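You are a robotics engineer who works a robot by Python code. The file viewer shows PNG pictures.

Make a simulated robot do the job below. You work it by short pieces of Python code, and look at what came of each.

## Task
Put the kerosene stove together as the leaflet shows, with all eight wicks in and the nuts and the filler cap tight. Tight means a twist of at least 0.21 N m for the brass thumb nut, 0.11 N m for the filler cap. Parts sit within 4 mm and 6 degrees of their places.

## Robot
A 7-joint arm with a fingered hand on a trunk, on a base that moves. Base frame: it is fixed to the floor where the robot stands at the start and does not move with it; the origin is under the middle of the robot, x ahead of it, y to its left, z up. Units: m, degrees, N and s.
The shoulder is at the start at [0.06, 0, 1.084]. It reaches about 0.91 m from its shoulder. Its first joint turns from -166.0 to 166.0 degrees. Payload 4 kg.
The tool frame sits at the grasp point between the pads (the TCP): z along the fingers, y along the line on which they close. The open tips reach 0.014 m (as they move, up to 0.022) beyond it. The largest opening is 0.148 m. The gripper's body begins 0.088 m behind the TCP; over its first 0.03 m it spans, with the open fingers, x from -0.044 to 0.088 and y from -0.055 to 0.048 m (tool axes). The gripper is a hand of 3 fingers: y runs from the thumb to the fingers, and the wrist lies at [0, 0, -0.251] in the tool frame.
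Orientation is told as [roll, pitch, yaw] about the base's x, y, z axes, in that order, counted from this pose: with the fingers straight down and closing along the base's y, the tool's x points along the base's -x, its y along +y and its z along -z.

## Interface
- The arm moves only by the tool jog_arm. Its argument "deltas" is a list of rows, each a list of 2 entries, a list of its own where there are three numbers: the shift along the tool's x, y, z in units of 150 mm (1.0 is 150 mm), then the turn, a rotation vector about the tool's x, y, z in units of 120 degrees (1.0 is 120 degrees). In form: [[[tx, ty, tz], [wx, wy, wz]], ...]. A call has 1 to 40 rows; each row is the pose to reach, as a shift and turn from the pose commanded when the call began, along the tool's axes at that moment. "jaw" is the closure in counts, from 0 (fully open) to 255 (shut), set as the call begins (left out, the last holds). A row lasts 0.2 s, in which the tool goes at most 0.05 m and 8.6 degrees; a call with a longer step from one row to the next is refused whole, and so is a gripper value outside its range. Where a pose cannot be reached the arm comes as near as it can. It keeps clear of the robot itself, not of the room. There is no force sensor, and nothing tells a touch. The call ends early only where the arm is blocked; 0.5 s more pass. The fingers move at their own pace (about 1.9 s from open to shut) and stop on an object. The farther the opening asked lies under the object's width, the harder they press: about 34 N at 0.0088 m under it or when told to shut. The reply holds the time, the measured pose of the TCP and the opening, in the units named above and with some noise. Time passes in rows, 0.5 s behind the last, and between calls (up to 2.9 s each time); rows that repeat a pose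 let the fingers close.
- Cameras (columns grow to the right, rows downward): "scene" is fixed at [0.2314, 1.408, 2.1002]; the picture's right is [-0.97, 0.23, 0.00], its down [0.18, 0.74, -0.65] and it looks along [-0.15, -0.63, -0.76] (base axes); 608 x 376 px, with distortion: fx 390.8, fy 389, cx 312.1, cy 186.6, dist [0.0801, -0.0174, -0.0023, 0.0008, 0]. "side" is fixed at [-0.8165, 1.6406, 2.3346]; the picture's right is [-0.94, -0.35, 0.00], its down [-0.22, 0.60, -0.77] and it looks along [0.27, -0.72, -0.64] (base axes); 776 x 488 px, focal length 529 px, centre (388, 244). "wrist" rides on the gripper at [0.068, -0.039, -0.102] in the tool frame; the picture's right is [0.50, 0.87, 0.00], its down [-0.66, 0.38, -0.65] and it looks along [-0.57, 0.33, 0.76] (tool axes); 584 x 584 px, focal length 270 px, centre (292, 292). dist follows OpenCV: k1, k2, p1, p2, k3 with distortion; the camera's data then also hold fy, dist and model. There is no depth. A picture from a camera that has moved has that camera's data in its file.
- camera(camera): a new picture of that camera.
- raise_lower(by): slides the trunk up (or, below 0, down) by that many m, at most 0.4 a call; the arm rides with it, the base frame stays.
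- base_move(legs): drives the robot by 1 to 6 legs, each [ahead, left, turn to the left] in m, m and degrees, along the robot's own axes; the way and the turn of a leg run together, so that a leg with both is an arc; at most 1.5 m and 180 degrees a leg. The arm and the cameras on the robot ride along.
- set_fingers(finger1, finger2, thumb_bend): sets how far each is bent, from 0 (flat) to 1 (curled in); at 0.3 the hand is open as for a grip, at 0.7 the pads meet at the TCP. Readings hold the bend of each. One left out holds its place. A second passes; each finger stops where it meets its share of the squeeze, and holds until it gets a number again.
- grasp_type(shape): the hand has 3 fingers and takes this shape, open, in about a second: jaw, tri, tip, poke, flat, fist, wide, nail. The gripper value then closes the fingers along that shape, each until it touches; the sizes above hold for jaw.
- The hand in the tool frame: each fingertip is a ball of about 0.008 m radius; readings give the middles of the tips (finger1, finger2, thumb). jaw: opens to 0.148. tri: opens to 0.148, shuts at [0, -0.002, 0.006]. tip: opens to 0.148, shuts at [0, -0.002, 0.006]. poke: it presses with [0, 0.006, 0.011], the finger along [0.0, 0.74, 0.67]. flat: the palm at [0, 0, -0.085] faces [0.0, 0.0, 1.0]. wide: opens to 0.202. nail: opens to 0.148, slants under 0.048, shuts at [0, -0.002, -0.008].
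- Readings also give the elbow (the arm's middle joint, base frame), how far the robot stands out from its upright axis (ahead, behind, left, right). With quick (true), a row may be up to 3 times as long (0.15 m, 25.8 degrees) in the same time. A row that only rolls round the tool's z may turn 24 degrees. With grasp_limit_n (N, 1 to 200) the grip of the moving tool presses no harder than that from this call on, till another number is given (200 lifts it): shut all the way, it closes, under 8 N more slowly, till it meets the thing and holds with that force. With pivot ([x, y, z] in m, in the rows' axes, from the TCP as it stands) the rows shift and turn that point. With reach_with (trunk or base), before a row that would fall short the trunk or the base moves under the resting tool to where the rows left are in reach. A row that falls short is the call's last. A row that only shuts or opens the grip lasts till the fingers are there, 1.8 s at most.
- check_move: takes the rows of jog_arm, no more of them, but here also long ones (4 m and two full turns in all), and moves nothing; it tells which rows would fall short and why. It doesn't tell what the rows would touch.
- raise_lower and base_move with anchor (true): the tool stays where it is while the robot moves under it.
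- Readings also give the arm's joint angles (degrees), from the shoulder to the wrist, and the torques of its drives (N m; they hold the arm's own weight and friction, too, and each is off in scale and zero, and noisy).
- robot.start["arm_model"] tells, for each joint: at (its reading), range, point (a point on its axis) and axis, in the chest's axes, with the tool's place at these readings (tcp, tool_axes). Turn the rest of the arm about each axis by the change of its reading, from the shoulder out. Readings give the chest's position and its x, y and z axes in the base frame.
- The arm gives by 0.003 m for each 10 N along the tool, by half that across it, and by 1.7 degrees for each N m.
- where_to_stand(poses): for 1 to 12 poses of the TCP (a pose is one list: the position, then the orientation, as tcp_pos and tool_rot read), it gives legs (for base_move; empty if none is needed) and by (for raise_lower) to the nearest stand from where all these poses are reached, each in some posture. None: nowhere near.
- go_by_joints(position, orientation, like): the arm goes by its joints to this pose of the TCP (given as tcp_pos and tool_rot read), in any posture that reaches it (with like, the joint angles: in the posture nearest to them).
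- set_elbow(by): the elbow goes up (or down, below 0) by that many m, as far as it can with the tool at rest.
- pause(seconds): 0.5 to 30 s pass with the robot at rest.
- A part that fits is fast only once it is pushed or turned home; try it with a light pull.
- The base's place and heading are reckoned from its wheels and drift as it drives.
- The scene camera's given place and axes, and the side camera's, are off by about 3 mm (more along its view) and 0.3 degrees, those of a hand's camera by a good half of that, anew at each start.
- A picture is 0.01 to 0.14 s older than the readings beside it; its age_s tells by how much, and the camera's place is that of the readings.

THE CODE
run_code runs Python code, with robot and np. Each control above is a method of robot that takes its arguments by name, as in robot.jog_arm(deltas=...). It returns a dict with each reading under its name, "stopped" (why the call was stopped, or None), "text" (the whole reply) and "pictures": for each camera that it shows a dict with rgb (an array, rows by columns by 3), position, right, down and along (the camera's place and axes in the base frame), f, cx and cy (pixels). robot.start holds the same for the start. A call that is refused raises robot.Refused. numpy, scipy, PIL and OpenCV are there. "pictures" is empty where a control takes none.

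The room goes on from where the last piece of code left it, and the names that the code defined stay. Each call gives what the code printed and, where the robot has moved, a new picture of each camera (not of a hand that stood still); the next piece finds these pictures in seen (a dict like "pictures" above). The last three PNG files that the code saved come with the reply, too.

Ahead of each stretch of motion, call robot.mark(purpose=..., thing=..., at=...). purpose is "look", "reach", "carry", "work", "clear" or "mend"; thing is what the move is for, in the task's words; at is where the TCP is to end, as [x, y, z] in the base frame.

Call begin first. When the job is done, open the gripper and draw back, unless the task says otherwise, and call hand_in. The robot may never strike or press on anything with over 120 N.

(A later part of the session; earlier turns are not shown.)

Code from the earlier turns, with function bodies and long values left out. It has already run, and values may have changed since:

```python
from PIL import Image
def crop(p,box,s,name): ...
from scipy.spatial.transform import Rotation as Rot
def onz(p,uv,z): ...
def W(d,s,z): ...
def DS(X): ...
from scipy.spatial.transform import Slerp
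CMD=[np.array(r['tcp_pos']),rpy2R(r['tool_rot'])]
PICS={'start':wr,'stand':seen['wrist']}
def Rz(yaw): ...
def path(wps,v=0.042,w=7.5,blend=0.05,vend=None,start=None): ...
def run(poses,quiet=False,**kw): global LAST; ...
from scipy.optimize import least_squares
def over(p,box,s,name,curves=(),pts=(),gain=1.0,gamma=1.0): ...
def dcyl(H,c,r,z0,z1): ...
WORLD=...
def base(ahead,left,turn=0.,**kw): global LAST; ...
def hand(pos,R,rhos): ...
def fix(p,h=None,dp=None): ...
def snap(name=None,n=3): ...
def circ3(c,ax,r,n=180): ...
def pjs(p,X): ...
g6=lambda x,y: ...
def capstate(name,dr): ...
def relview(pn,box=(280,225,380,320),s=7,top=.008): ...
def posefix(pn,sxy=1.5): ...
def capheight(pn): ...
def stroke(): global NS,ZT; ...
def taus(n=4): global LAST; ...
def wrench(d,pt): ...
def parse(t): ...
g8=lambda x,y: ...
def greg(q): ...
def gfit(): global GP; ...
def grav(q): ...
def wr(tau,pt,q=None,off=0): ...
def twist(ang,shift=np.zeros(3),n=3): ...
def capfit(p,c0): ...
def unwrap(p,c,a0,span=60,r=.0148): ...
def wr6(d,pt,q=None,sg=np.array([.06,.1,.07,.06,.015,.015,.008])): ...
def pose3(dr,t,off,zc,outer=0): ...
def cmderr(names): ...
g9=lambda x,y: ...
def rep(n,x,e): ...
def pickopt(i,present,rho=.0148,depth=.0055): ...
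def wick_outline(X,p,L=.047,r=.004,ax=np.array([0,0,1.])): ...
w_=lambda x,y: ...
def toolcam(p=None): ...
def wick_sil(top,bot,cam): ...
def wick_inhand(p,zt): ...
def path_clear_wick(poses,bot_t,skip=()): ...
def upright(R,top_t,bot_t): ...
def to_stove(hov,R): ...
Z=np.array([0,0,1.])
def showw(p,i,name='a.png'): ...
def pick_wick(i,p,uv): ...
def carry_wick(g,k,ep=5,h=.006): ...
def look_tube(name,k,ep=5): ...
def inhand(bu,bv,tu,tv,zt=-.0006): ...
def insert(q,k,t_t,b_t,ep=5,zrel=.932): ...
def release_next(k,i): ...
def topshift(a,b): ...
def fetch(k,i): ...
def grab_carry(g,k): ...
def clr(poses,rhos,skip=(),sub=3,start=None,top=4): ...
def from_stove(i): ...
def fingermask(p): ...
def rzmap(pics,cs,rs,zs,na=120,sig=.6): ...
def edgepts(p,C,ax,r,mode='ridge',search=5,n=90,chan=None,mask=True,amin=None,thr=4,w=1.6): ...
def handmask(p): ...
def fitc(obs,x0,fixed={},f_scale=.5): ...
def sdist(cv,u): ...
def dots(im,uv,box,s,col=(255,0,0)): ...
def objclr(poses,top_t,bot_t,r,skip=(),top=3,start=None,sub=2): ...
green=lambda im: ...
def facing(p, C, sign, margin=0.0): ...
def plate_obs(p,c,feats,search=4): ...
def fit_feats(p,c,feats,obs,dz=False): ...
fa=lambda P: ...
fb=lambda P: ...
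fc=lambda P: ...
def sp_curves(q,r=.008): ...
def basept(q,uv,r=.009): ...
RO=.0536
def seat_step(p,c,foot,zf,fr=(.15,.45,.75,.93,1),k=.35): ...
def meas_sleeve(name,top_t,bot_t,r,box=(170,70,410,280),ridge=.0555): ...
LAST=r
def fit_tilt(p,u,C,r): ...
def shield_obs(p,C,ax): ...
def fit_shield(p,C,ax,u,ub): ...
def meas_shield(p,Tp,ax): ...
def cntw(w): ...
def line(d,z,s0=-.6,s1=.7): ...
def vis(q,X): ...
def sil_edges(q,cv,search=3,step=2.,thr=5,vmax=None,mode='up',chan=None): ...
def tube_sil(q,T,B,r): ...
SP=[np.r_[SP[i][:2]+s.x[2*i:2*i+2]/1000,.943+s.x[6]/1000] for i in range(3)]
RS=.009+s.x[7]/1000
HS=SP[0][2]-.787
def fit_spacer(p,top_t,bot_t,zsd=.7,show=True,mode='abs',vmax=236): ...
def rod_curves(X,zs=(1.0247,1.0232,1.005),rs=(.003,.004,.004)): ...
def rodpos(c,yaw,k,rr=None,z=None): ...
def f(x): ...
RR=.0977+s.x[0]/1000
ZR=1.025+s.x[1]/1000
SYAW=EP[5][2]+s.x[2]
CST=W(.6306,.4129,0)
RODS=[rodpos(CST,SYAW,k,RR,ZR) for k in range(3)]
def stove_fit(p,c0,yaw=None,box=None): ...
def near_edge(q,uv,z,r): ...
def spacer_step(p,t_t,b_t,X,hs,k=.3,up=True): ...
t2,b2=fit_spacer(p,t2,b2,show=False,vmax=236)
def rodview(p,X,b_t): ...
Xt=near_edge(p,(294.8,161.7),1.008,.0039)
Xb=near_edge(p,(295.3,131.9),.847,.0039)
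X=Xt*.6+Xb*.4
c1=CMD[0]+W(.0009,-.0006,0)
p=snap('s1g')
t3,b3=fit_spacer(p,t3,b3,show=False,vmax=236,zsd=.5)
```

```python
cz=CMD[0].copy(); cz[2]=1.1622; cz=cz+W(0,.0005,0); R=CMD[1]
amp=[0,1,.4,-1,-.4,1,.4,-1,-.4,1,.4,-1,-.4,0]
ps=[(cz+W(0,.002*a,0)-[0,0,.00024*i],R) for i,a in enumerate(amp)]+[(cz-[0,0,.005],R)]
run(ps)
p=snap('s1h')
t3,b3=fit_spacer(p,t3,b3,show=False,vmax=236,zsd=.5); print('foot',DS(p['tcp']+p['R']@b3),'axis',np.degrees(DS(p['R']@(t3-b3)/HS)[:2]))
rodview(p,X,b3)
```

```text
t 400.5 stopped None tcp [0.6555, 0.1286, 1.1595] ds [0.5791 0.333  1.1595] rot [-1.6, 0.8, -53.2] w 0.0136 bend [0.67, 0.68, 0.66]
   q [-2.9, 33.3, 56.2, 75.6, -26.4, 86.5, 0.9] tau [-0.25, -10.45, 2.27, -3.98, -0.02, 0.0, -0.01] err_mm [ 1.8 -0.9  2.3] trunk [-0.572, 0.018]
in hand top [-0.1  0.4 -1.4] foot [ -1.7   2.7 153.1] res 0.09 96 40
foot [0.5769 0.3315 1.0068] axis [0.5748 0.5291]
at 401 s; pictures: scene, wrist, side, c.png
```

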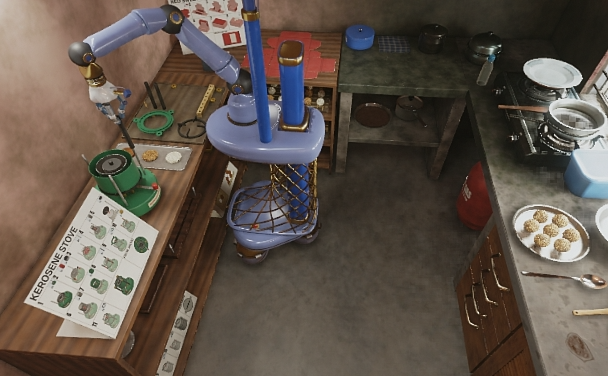

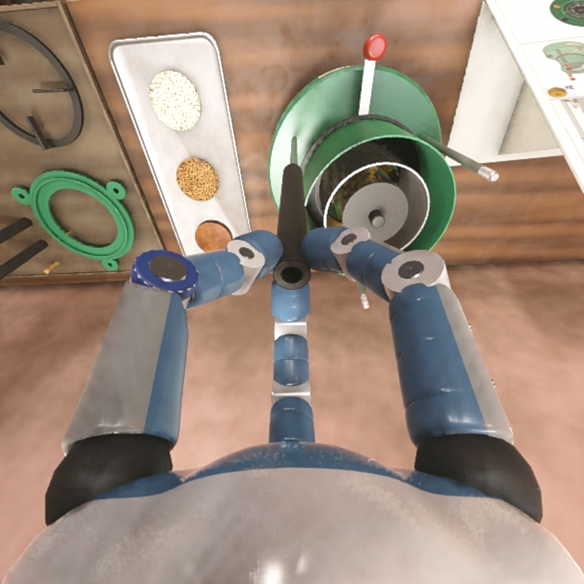

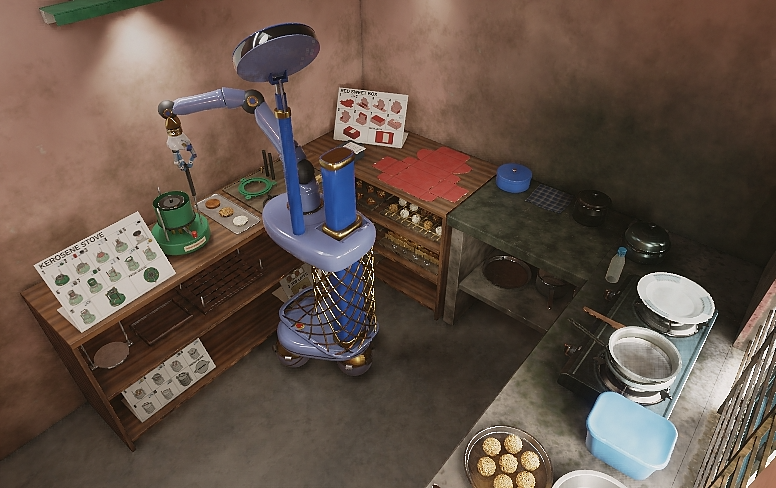

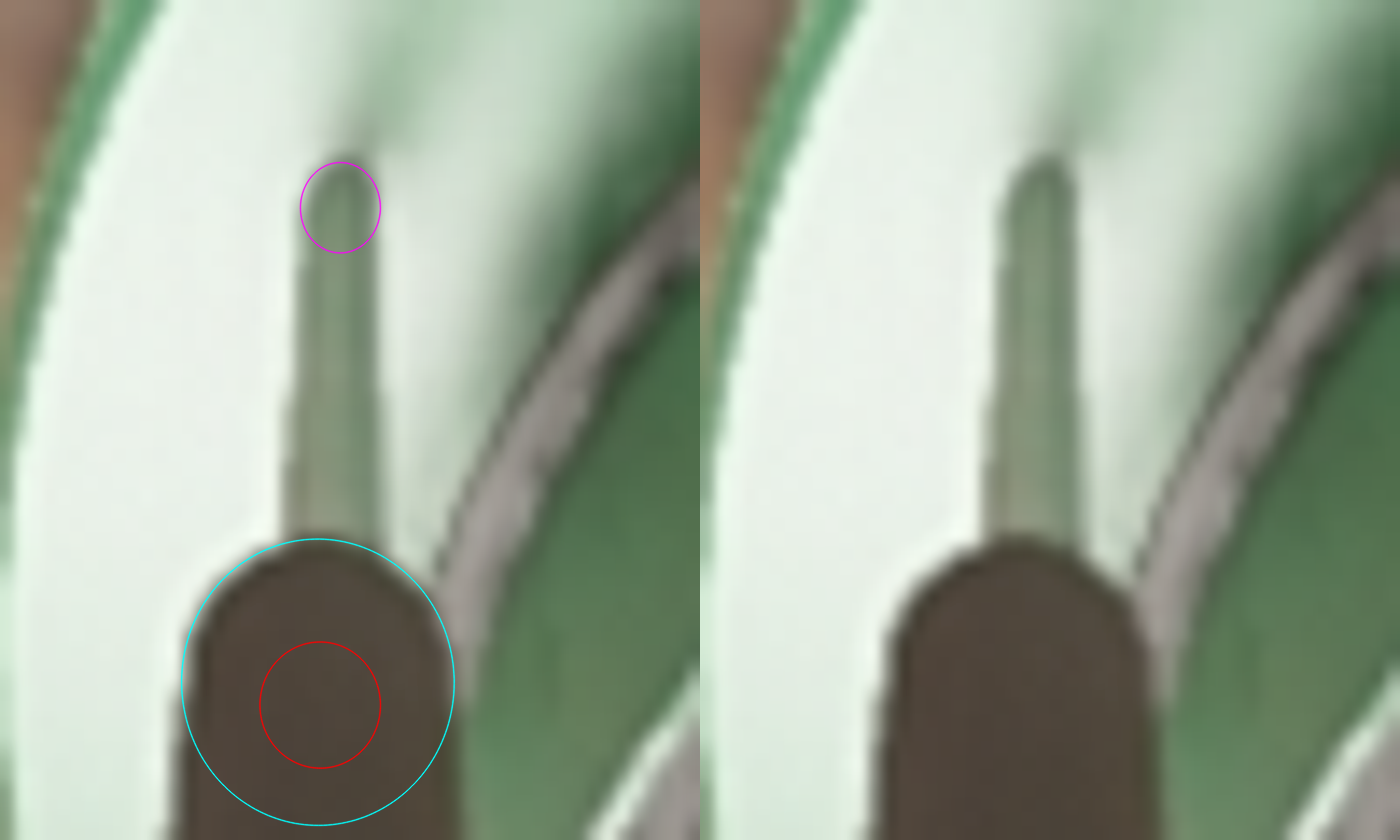

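```python
cref=W(.6317,.4155,0); tt,bb=t2,b2
for n in ['s1c','s1d','s1e','s1f','s1g','s1h']:
    q=fix(PICS[n]); C0=np.r_[cref[:2],.9931]
    uo=edgepts(q,C0,Z,RO,search=4,thr=8,n=200,w=1.5); y,res=fitc([(q,uo)],[C0[0],C0[1],RO,C0[2]],{3:C0[2]})
    C1=np.r_[y[:2],.999]; us=edgepts(q,C1,Z,.076,search=3,thr=8,n=200,w=1.3); ys,res2=fitc([(q,us)],[C1[0],C1[1],.076,.999],{3:.999})
    import io,contextlib
    with contextlib.redirect_stdout(io.StringIO()): tt,bb=fit_spacer(q,t2,b2,show=False,vmax=236,zsd=.7)
    F=q['tcp']+q['R']@bb
    # lateral place of the rod from its shaft
    Xr=W(.5778,.3316,0); cv=tube_sil(q,np.r_[Xr[:2],1.0],np.r_[Xr[:2],.847],.004); o=sil_edges(q,cv,search=3,step=1,thr=10,vmax=pjs(q,[F])[0,1]-13,mode='up')
    s=least_squares(lambda x:sdist(tube_sil(q,np.r_[Xr[:2]+x[:2]/1000,1.0],np.r_[Xr[:2]+x[:2]/1000,.847],x[2]/1000),o),[0,0,4.],loss='cauchy',f_scale=.3)
    Xr=np.r_[Xr[:2]+s.x[:2]/1000,0]
    print(n,'sleeve',DS([y[0],y[1],0])[:2],y[2].round(4),'shield',DS([ys[0],ys[1],0])[:2],ys[2].round(4),'rod',DS(Xr)[:2],s.x[2].round(2),'| foot-rod',(DS(F-Xr)[:2]*1000).round(2),'foot-shield',(DS(F-np.r_[ys[:2],0])[:2]*1000).round(2),'z',F[2].round(4))
print('rod-centre model',(DS(rodpos(np.zeros(2),SYAW,2,RR,ZR))[:2]*1000).round(2))
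```

```text
s1c sleeve [0.6314 0.4163] 0.0533 shield [0.6306 0.416 ] 0.076 rod [0.5781 0.3329] 3.75 | foot-rod [ 3.23 -1.39] foot-shield [-49.21 -84.52] z 1.0351
s1d sleeve [0.6314 0.4149] 0.0532 shield [0.6306 0.4146] 0.0758 rod [0.5785 0.3315] 3.75 | foot-rod [0.6  0.15] foot-shield [-51.51 -83.01] z 1.029
s1e sleeve [0.6309 0.4142] 0.0531 shield [0.63   0.4139] 0.0758 rod [0.5778 0.3309] 3.78 | foot-rod [-0.44  1.24] foot-shield [-52.71 -81.78] z 1.0073
s1f sleeve [0.631  0.4156] 0.0532 shield [0.6301 0.4153] 0.0758 rod [0.578  0.3323] 3.79 | foot-rod [-0.73  1.02] foot-shield [-52.85 -82.01] z 1.009
s1g sleeve [0.6308 0.4157] 0.0532 shield [0.6299 0.4154] 0.0759 rod [0.5777 0.3323] 3.77 | foot-rod [ 0.09 -0.94] foot-shield [-52.07 -84.04] z 1.0074
s1h sleeve [0.6304 0.4151] 0.053 shield [0.6295 0.4148] 0.0756 rod [0.5773 0.3318] 3.69 | foot-rod [-0.33 -0.33] foot-shield [-52.47 -83.36] z 1.0063
rod-centre model [-53.76 -81.89]
at 401 s; pictures: none, as the robot has not moved
```

```python
def stir(b_t,ang=3.,n=8,dz0=0.,dz1=-.001,turns=1.,a0=0.):
    R0=CMD[1]; F=CMD[0]+R0@b_t; out=[]; N=int(n*turns)+3
    for i in range(N):
        a=ang*min(1,(i+1)/2.,(N-1-i)/2.); ph=np.radians(a0)+2*np.pi*i/n
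        R=Rot.from_rotvec(np.radians(a)*np.array([np.cos(ph),np.sin(ph),0])).as_matrix()@R0
        out.append((F+[0,0,dz0+(dz1-dz0)*i/(N-1)]-R@b_t,R))
    return out
ps=stir(b3,dz0=.0008,dz1=-.0008); ps.append((ps[-1][0]-[0,0,.003],ps[-1][1]))
run(ps)
p=snap('s1i')
t3,b3=fit_spacer(p,t3,b3,show=False,vmax=236,zsd=.5); print('foot',DS(p['tcp']+p['R']@b3),'axis',np.degrees(DS(p['R']@(t3-b3)/HS)[:2]))
rodview(p,X,b3)
```

```text
t 403.3 stopped None tcp [0.6538, 0.1281, 1.1541] ds [0.5776 0.332  1.1541] rot [-1.8, 0.9, -53.1] w 0.0135 bend [0.67, 0.68, 0.66]
   q [-3.2, 33.1, 55.1, 76.6, -25.8, 85.5, 0.7] tau [0.27, -14.22, 3.53, -5.71, 0.09, -0.02, -0.02] err_mm [ 0.1 -1.4  0.7] trunk [-0.572, 0.018]
in hand top [ 0.3  0.3 -1.3] foot [ -2.    4.  153.2] res 0.13 94 40
foot [0.5772 0.3315 1.0007] axis [0.2629 0.3323]
at 403 s; pictures: scene, wrist, side, c.png
```

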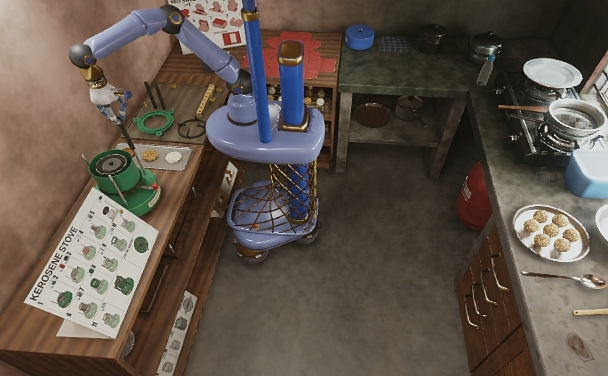

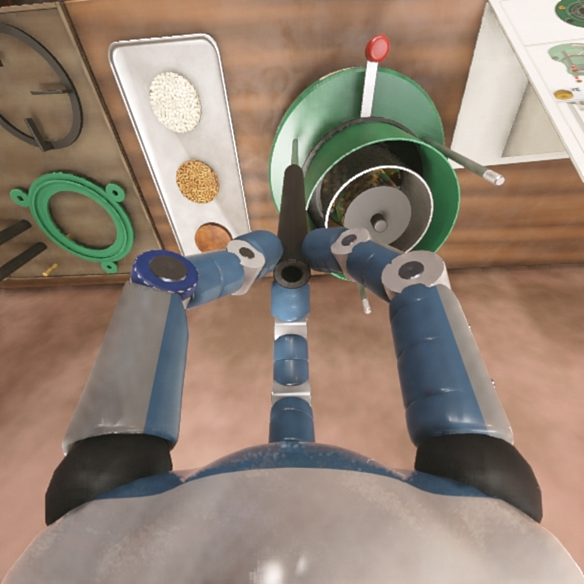

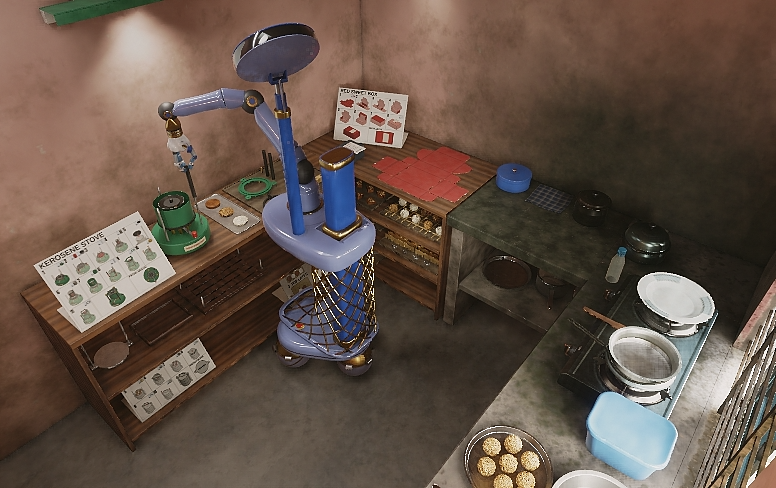

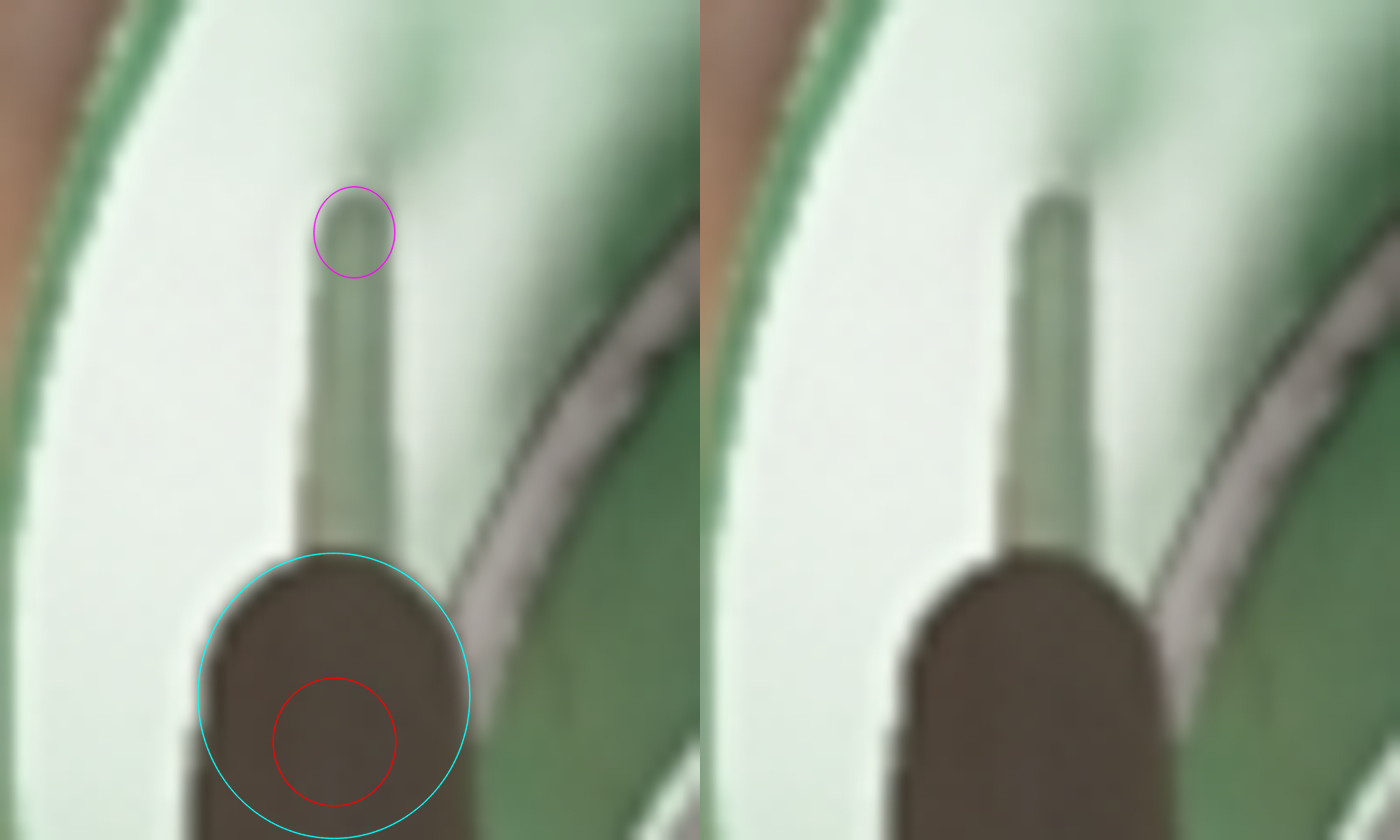

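```python
robot.mark(purpose='carry',thing='spacer',at=np.r_[CMD[0][:2],1.007].tolist())
R=CMD[1]; c1=CMD[0]+W(-.0002,0,0); c1[2]=1.0068
ps=path([(c1,R)],v=.03); clr(ps,.0155,skip=('rodC',))
run(ps)
p=snap('s1j')
t3,b3=fit_spacer(p,t3,b3,show=True,vmax=236,zsd=.5); print('foot',DS(p['tcp']+p['R']@b3),'axis',np.degrees(DS(p['R']@(t3-b3)/HS)[:2]))
```

```text
clear [('shield', 0.0035), ('outer', 0.0259), ('spreader', 0.0463), ('inner', 0.0472)]
t 405.2 stopped None tcp [0.653, 0.1284, 1.006] ds [0.5768 0.332  1.006 ] rot [-1.7, 1.0, -53.2] w 0.0125 bend [0.67, 0.67, 0.66]
   q [-3.3, 41.3, 51.0, 92.5, -33.7, 65.0, 7.2] tau [-0.27, -15.3, 4.73, -4.51, 0.4, -0.09, 0.01] err_mm [-0.5 -1.2 -0.8] trunk [-0.572, 0.018]
in hand top [-0.1  0.7  1.3] foot [ -3.3   4.8 155.8] res 0.11 97 31
foot [0.5772 0.3319 0.85  ] axis [-0.0518  0.3648]
at 405 s; pictures: scene, wrist, side, a.png
```

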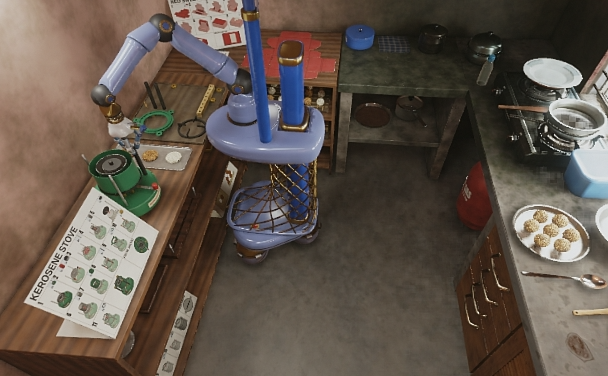

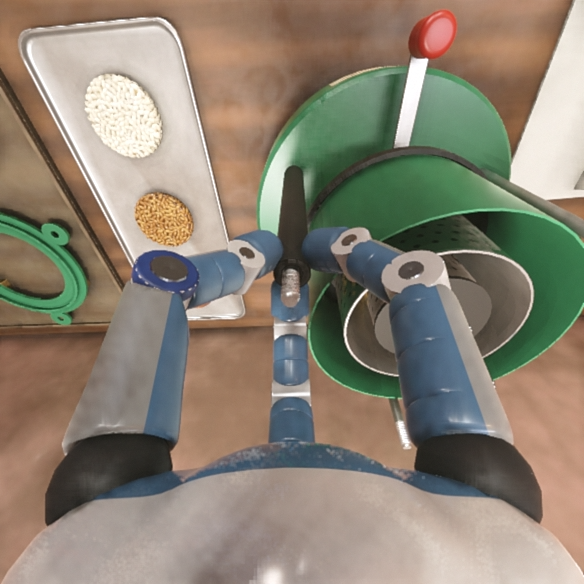

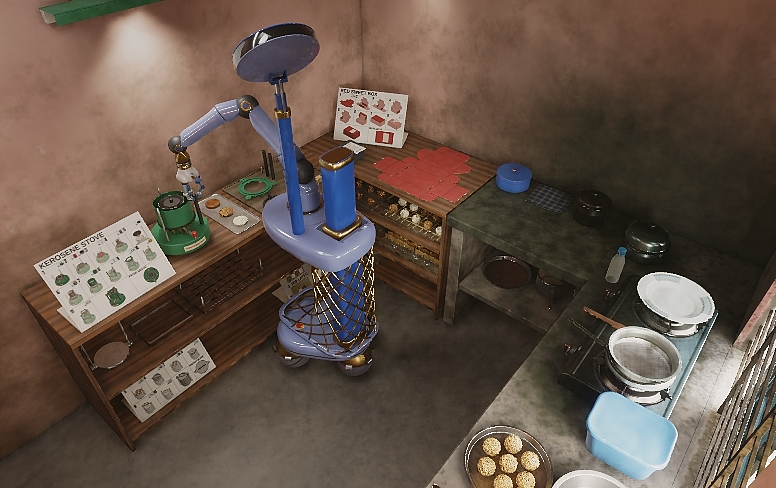

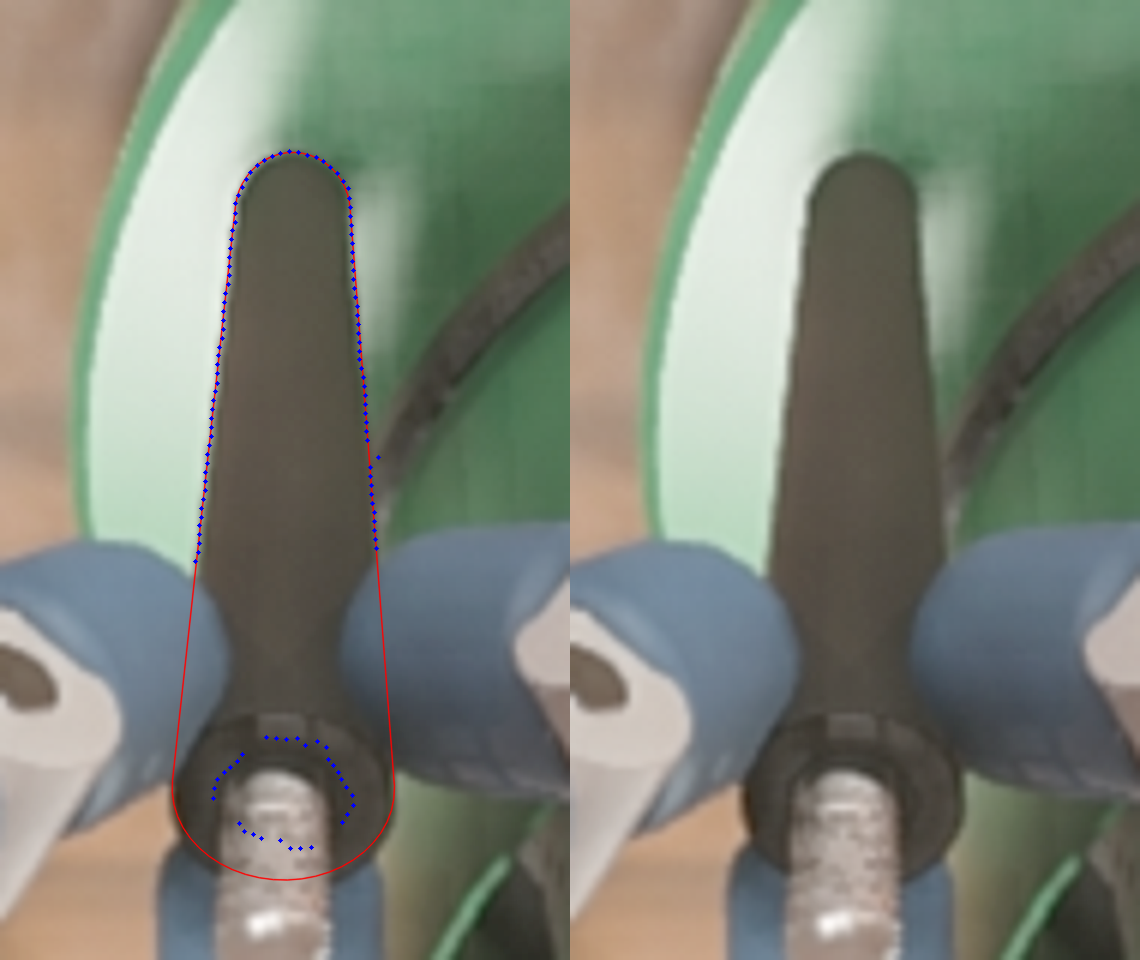

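```python
robot.mark(purpose='clear',thing='spacer',at=(CMD[0]+[0,0,.05]).tolist())
run([(CMD[0].copy(),CMD[1])],jaw=cntw(.025),quiet=True)
p=snap('s1k'); crop(p,(245,150,345,320),6,'b.png')
WORLD['spC']=(RODS[2],.0095,.847,1.003)
c0=CMD[0].copy(); R0=CMD[1]; R=Rz(-110)
Rm=Slerp([0,1],Rot.from_matrix([R0,R]))([.1,.9]).as_matrix()
for y in (-130,-110,-90,-170,-150):
    H=hand(SP[1],Rz(y),.0215); print(y,round(dcyl(H,*WORLD['sp3']),4))
R=Rz(-155)
Rm=Slerp([0,1],Rot.from_matrix([R0,R]))([.1,.9]).as_matrix()
ps=path([(np.r_[c0[:2],1.052],R0),(W(.60,.25,1.06),Rm[0]),(SP[1]+[0,0,.065]+W(-.01,.06,0),Rm[1]),(SP[1]+[0,0,.026],R)],v=.046,w=8,blend=.03)
clr(ps,.0215,skip=('spC',)); print(len(ps))
```

```text
-130 0.0064
-110 0.003
-90 0.006
-170 0.0225
-150 0.0142
clear [('rodC', 0.0031), ('shield', 0.0059), ('sp2', 0.0149), ('sp3', 0.0248)]
16
at 406 s; pictures: scene, wrist, side, b.png
```

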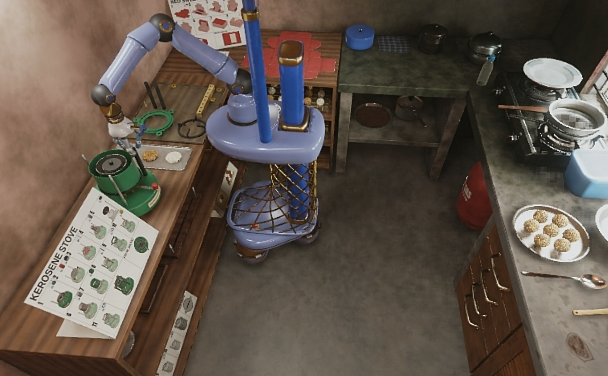

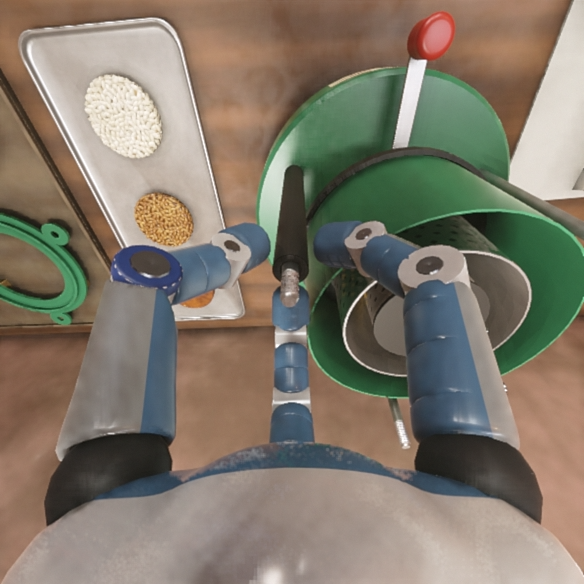

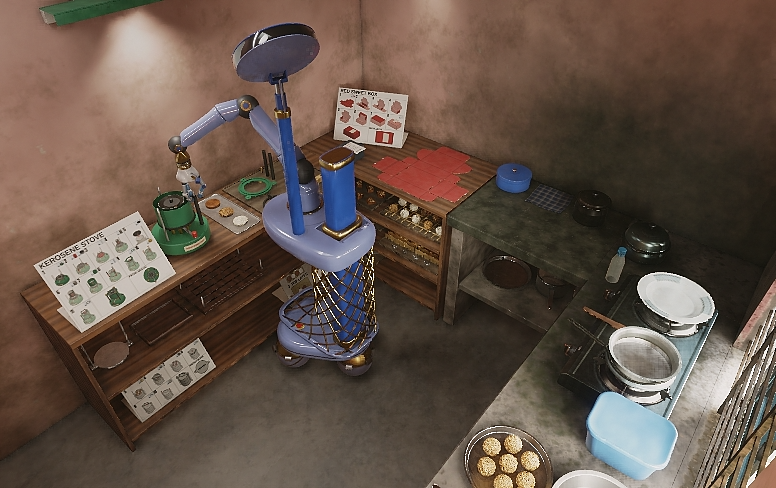

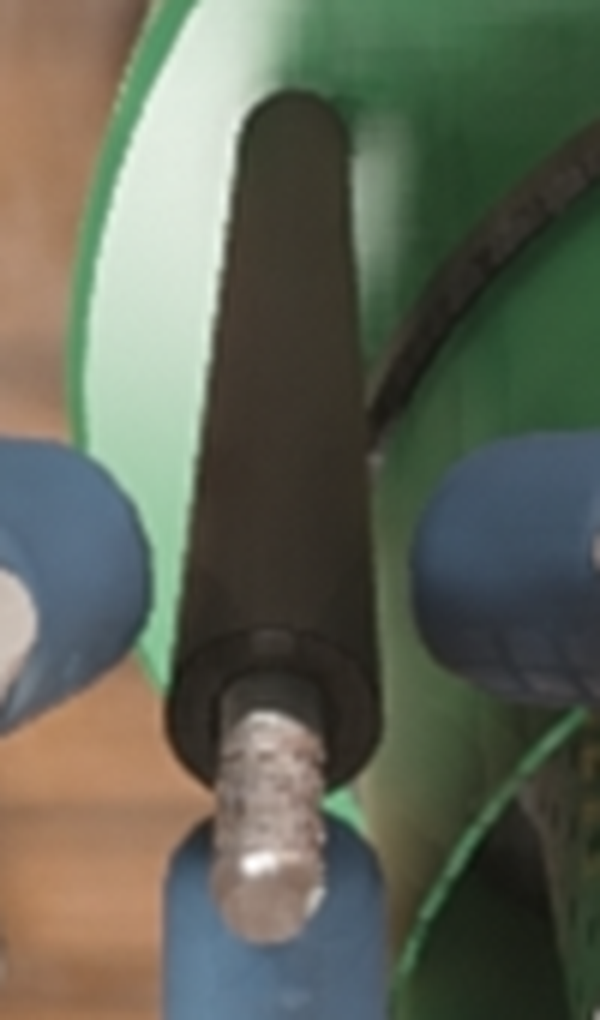

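```python
R=Rz(-53)
ps=path([(np.r_[c0[:2],1.066],R),(W(.60,.24,1.06),R),(SP[1]+[0,0,.06]+W(-.01,.06,0),R),(SP[1]+[0,0,.026],R)],v=.046,w=8,blend=.025)
assert clr(ps,.0215,skip=('spC',))>.004
robot.mark(purpose='reach',thing='spacer',at=SP[1].tolist())
run(ps[:2],quiet=True) if False else None
run(ps)
p=snap('s2a')
def find_spacer(p,X,others=()):
    for it in range(2):
        o=sil_edges(p,tube_sil(p,X,np.r_[X[:2],.787],RS),thr=6,search=4-2*it,step=1.5)
        b=edgepts(p,X,Z,.0049,mode='up',search=4-2*it,n=40,mask=False,thr=3)
        f=lambda x:np.r_[sdist(tube_sil(p,X+x/1000,np.r_[(X+x/1000)[:2],.787+x[2]/1000],RS),o),sdist(pjs(p,circ3(X+x/1000,Z,.0049,60)),b),x[2]/.6]
        s=least_squares(f,np.zeros(3),loss='cauchy',f_scale=.4); X=X+s.x/1000
    print('spacer',DS(X),np.median(np.abs(s.fun)).round(2),len(o),len(b))
    bx=(225,110,365,290); im=over(p,bx,5,None,gamma=.7,curves=[circ3(X,Z,RS),circ3(np.r_[X[:2],.787],Z,RS)]); Image.fromarray(dots(im,np.vstack([o,b]),bx,5,(0,0,255))).save('a.png')
    return X
XS=find_spacer(p,SP[1])
```

```text
clear [('shield', 0.0058), ('rodC', 0.0072), ('sp2', 0.0149), ('sp3', 0.0274)]
t 409.9 stopped None tcp [0.6354, -0.4189, 0.9661] ds [ 0.7365 -0.1918  0.9661] rot [0.3, 0.1, -53.0] w 0.0254 bend [0.63, 0.63, 0.63]
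   q [44.6, 57.6, 44.9, 65.4, -38.8, 71.3, -58.0] tau [0.07, -19.55, 4.0, -4.82, -0.05, -0.08, 0.04] err_mm [-0.6 -1.2 -1.4] trunk [-0.572, 0.018]
spacer [ 0.7375 -0.189   0.9409] 0.19 122 40
at 410 s; pictures: scene, wrist, side, a.png
```

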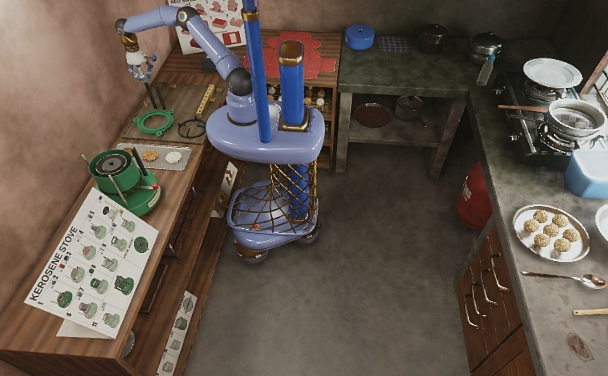

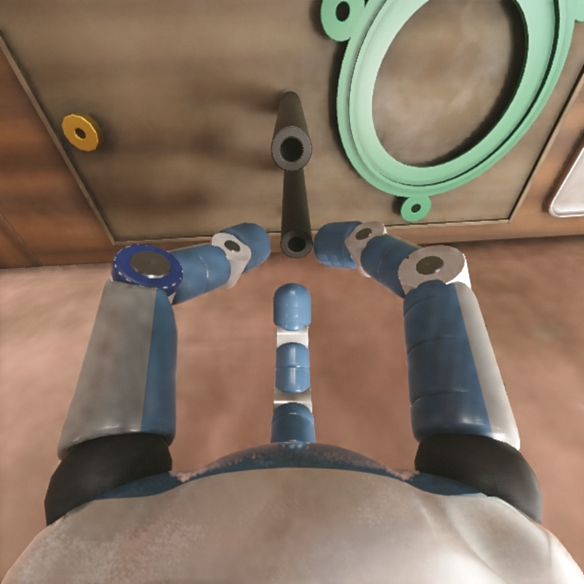

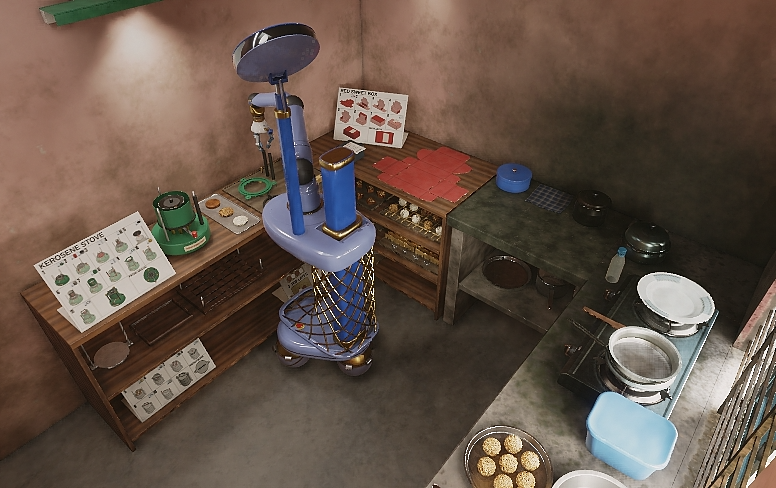

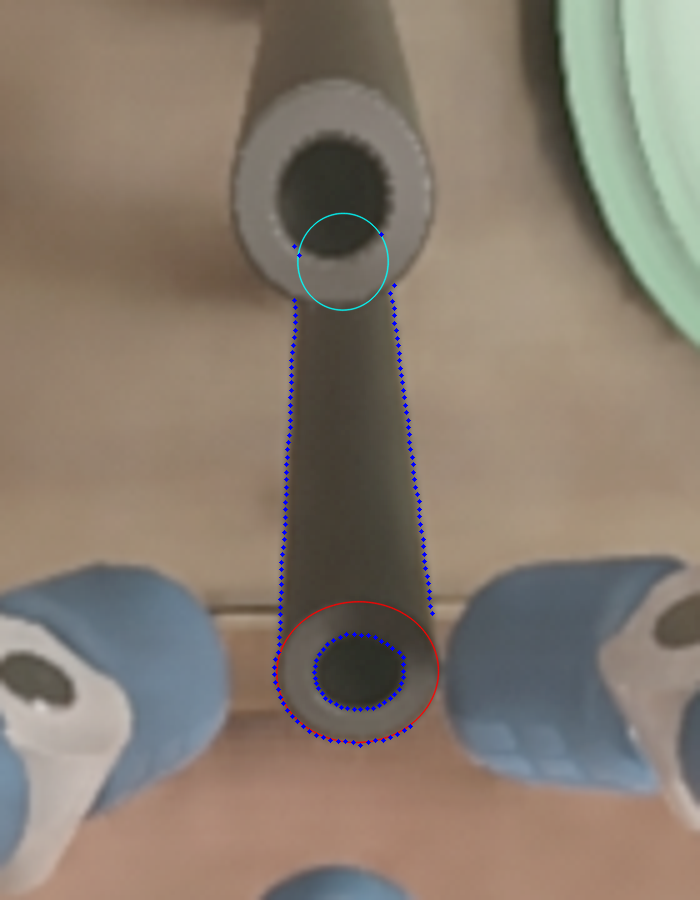

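```python
def grip_spacer(p,XS,name):
    R=CMD[1]; err=p['tcp']-CMD[0]
    g=np.r_[XS[:2],.9412]-R@np.array([0,.0006,0])-err*[.5,.5,.4]
    ps=path([(g+[0,0,.012],R),(g,R)],v=.014); print(clr(ps,.0215))
    run(ps,quiet=True); run([(g,R)]*2,jaw=255,grasp_limit_n=18)
    p=snap(name); t=p['R'].T@(np.r_[XS[:2],.9412]-p['tcp']); b=t+p['R'].T@np.array([0,0,-HS])
    assert .009<LAST['width']<.018
    return g,p,t,b
WORLD.pop('sp2')
g,p,top_s,bot_s=grip_spacer(p,XS,'s2b')
R0=CMD[1]; R=upright(Rz(-53),top_s,bot_s)
pre=RODS[1]+[0,0,.03]-R@bot_s-W(0,.175,0)
wps=[(g+[0,0,.035]+W(0,.003,0),R0),(g+[0,0,.09]+W(-.01,.10,0),R0),(W(.60,.21,1.21),R),(pre,R)]
ps=[(g+[0,0,.005],R0)]+path(wps,v=.044,w=8,blend=.035,start=(g+[0,0,.005],R0))
a=clr(ps,.015); b=objclr(ps,top_s,bot_s,RS,top=4); assert min(a,b)>.012
robot.mark(purpose='carry',thing='spacer',at=np.r_[RODS[1][:2],1.007].tolist())
run(ps)
base(0,.175)
p=snap('s2c')
t2,b2=fit_spacer(p,top_s,bot_s,show=False,vmax=236); print('foot',DS(p['tcp']+p['R']@b2))
c,uo=stove_fit(p,CST)
rodview(p,RODS[1],b2)
```

```text
clear [('sp3', 0.0206), ('wall', 0.0379), ('box', 0.352), ('tank', 0.4469)]
0.020626600447265286
t 412.1 stopped None tcp [0.6358, -0.4168, 0.9412] ds [ 0.7362 -0.1897  0.9412] rot [0.2, 0.0, -53.0] w 0.0133 bend [0.66, 0.68, 0.67]
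   q [44.2, 59.4, 43.6, 66.7, -39.6, 68.3, -57.1] tau [0.03, -19.66, 4.47, -5.22, 0.01, -0.02, -0.02] err_mm [-1.2 -0.6 -0.2] trunk [-0.572, 0.018]
clear [('sp3', 0.0216), ('wall', 0.0424), ('rodC', 0.1696), ('spC', 0.1929)]
obj clear [('rodC', 0.03), ('sp3', 0.0305), ('spC', 0.0533), ('shield', 0.0586)]
t 416.0 stopped None tcp [0.6598, 0.117, 1.2104] ds [0.5869 0.3234 1.2104] rot [0.0, 0.0, -53.2] w 0.0126 bend [0.66, 0.68, 0.67]
   q [-1.8, 32.2, 59.1, 68.7, -27.2, 93.0, -0.9] tau [0.08, -14.07, 3.72, -5.98, 0.1, 0.01, 0.03] err_mm [ 0.7 -1.2  0. ] trunk [-0.572, 0.018]
base [0.1893, 0.152, -19.0] [0.1302 0.2049 0.    ] stopped None
t 418.4 stopped None tcp [0.7136, 0.282, 1.2112] ds [0.5846 0.4969 1.2112] rot [0.0, 0.1, -53.0] w 0.0129 bend [0.66, 0.68, 0.67]
   q [-1.7, 32.1, 59.1, 68.8, -27.2, 92.9, -1.0] tau [0.02, -13.8, 3.35, -5.94, 0.03, -0.03, -0.01] err_mm [0. 0. 0.] trunk [-0.572, 0.018]
in hand top [ 0.9  3.4 -0.3] foot [ -1.8   0.5 154.2] res 0.1 99 40
foot [0.5871 0.4958 1.0566]
sleeve rim [0.6311 0.4157 0.9931] 0.22 160
at 418 s; pictures: scene, wrist, side, c.png
```

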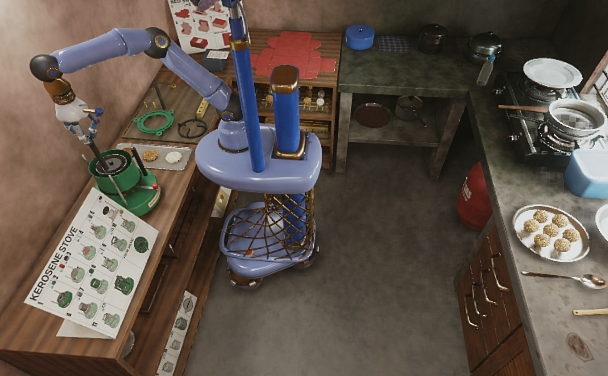

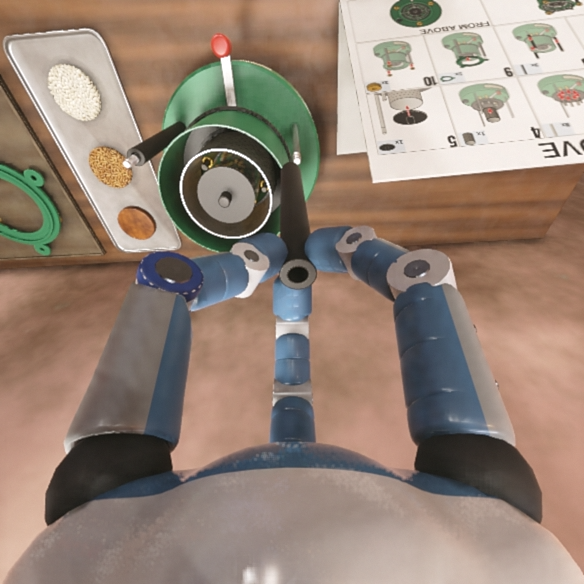

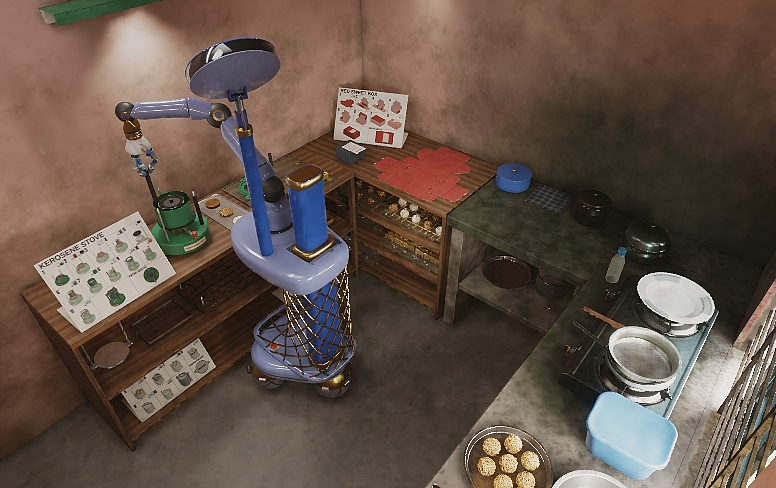

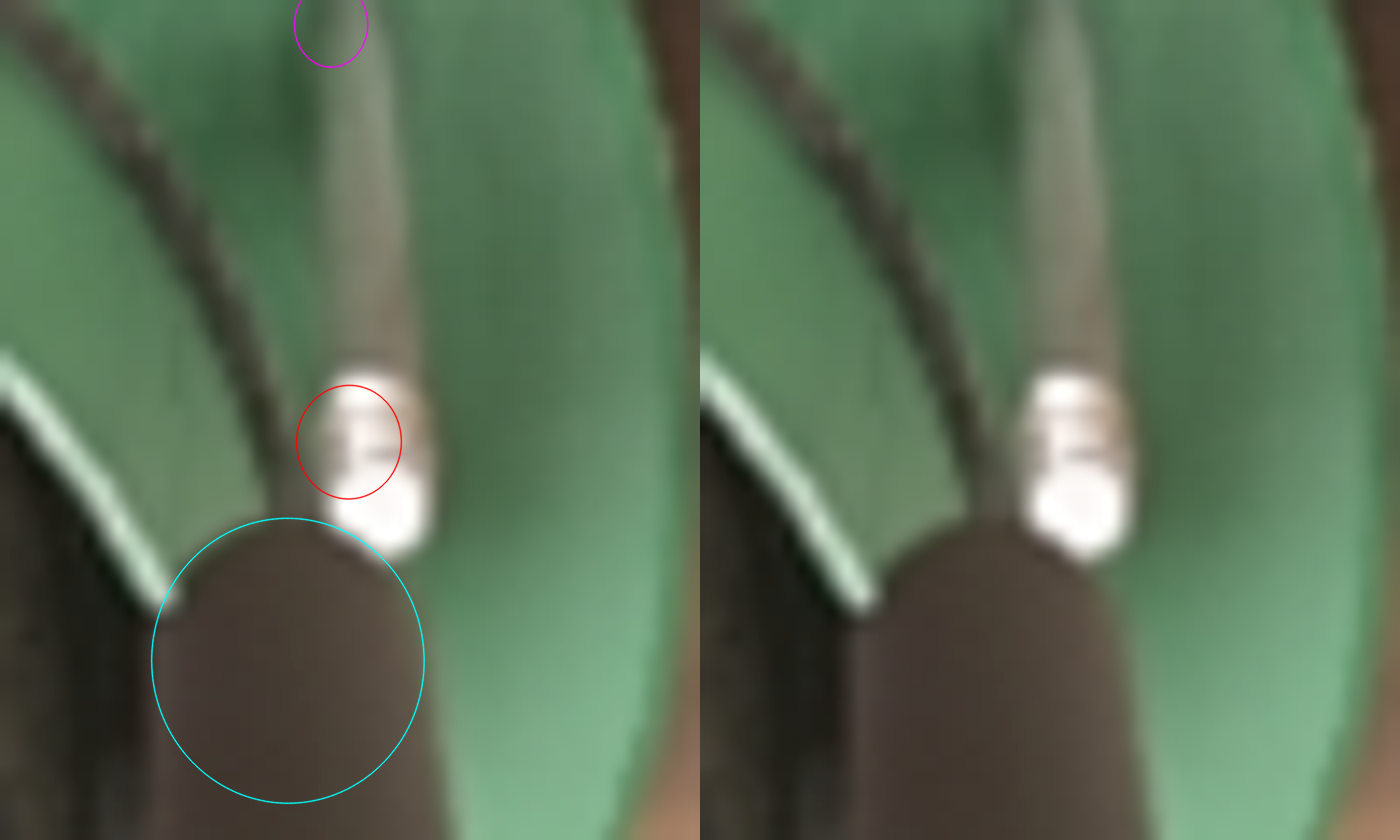

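```python
import inspect
p=snap('s2d')
t2,b2=fit_spacer(p,t2,b2)
X=onz(p,np.array((297.0,161.3)),ZR); print(DS(X), DS(near_edge(p,(296.6,151.2),1.008,.003)))
rodview(p,X,b2)
print(DS(p['tcp']+p['R']@b2))
Image.fromarray(p['rgb']).save('b.png')
```

```text
in hand top [ 0.8  3.4 -0.3] foot [ -1.8   0.5 154.2] res 0.1 97 40
[0.5863 0.5023 1.0263] [0.5845 0.5025 1.008 ]
[0.5871 0.4958 1.0566]
at 418 s; pictures: a.png, c.png, b.png
```

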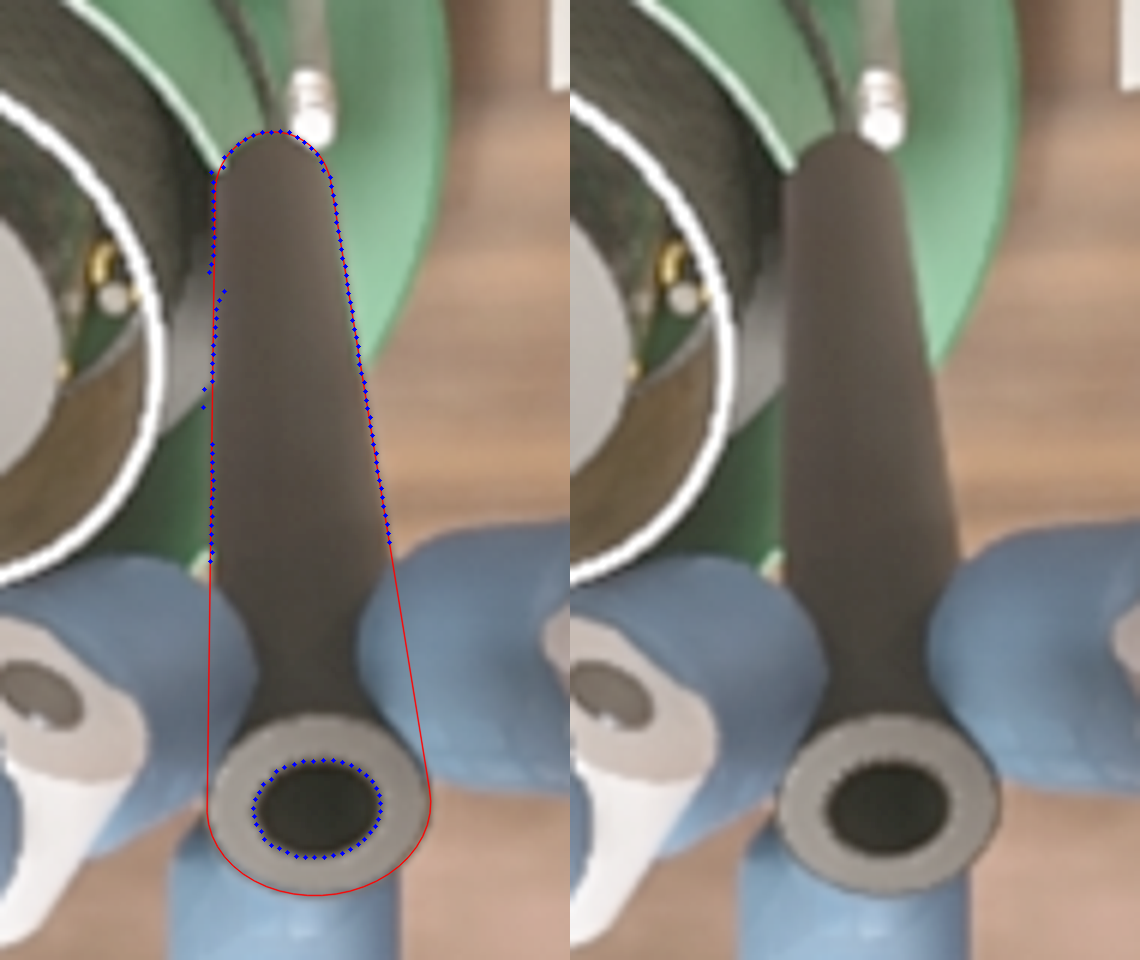

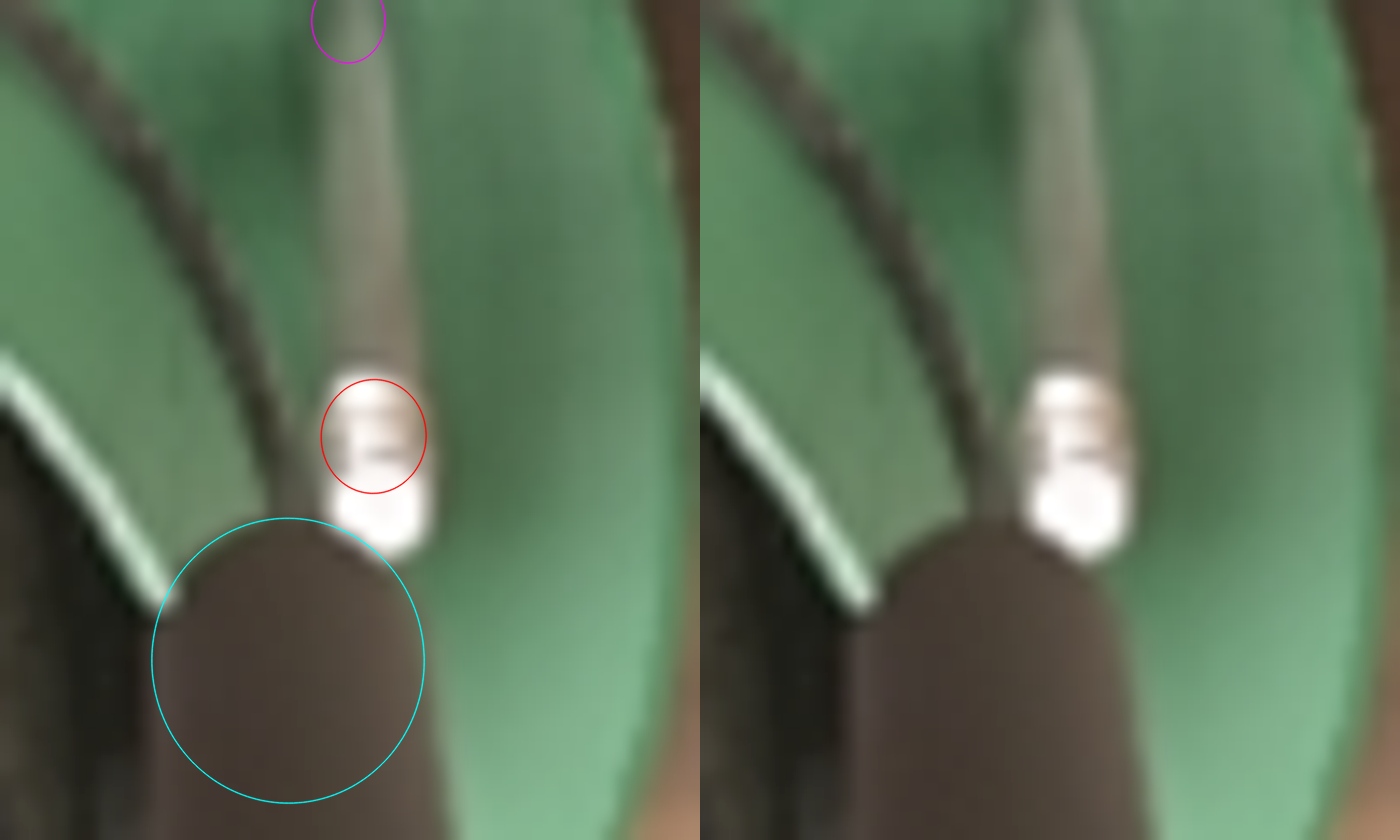

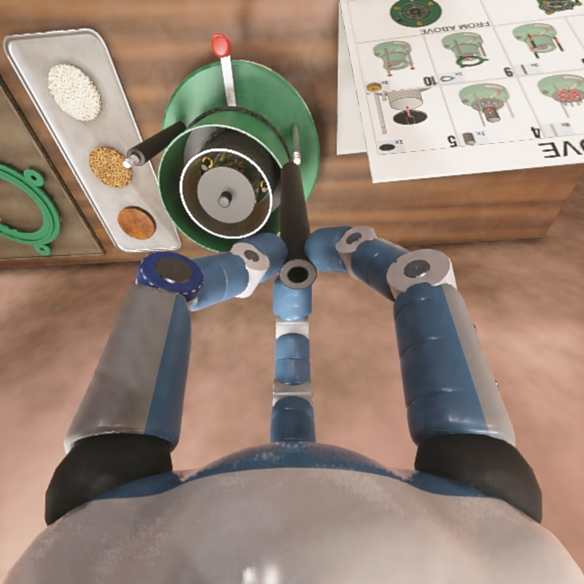

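```python
XB=W(.586,.5022,ZR)
robot.mark(purpose='carry',thing='spacer',at=[float(v) for v in W(.586,.5022,1.0068)])
wp=spacer_step(p,t2,b2,XB,[.016,.0035])
ps=path(wp,v=.012); print(len(ps)); run(ps)
p=snap('s2e'); t2,b2=fit_spacer(p,t2,b2,show=False)
F=p['tcp']+p['R']@b2; print('foot',DS(F))
rodview(p,XB,b2)
```

```text
tilt fix 1.4 shift [ -1.1   6.4 -30.3] err [ 0.8 -0.6 -0.4]
4
t 419.7 stopped None tcp [0.7146, 0.2824, 1.1829] ds [0.5855 0.4976 1.1829] rot [1.0, 0.8, -52.9] w 0.0127 bend [0.66, 0.68, 0.67]
   q [0.4, 32.0, 59.1, 74.5, -26.2, 87.0, -0.5] tau [-0.33, -13.31, 3.42, -6.21, -0.01, -0.13, -0.04] err_mm [ 0.4 -2.  -1.4] trunk [-0.572, 0.018]
in hand top [ 0.8  3.2 -0.2] foot [ -1.6   1.3 154.3] res 0.1 99 40
foot [0.5872 0.5013 1.0287]
at 420 s; pictures: scene, wrist, side, c.png
```

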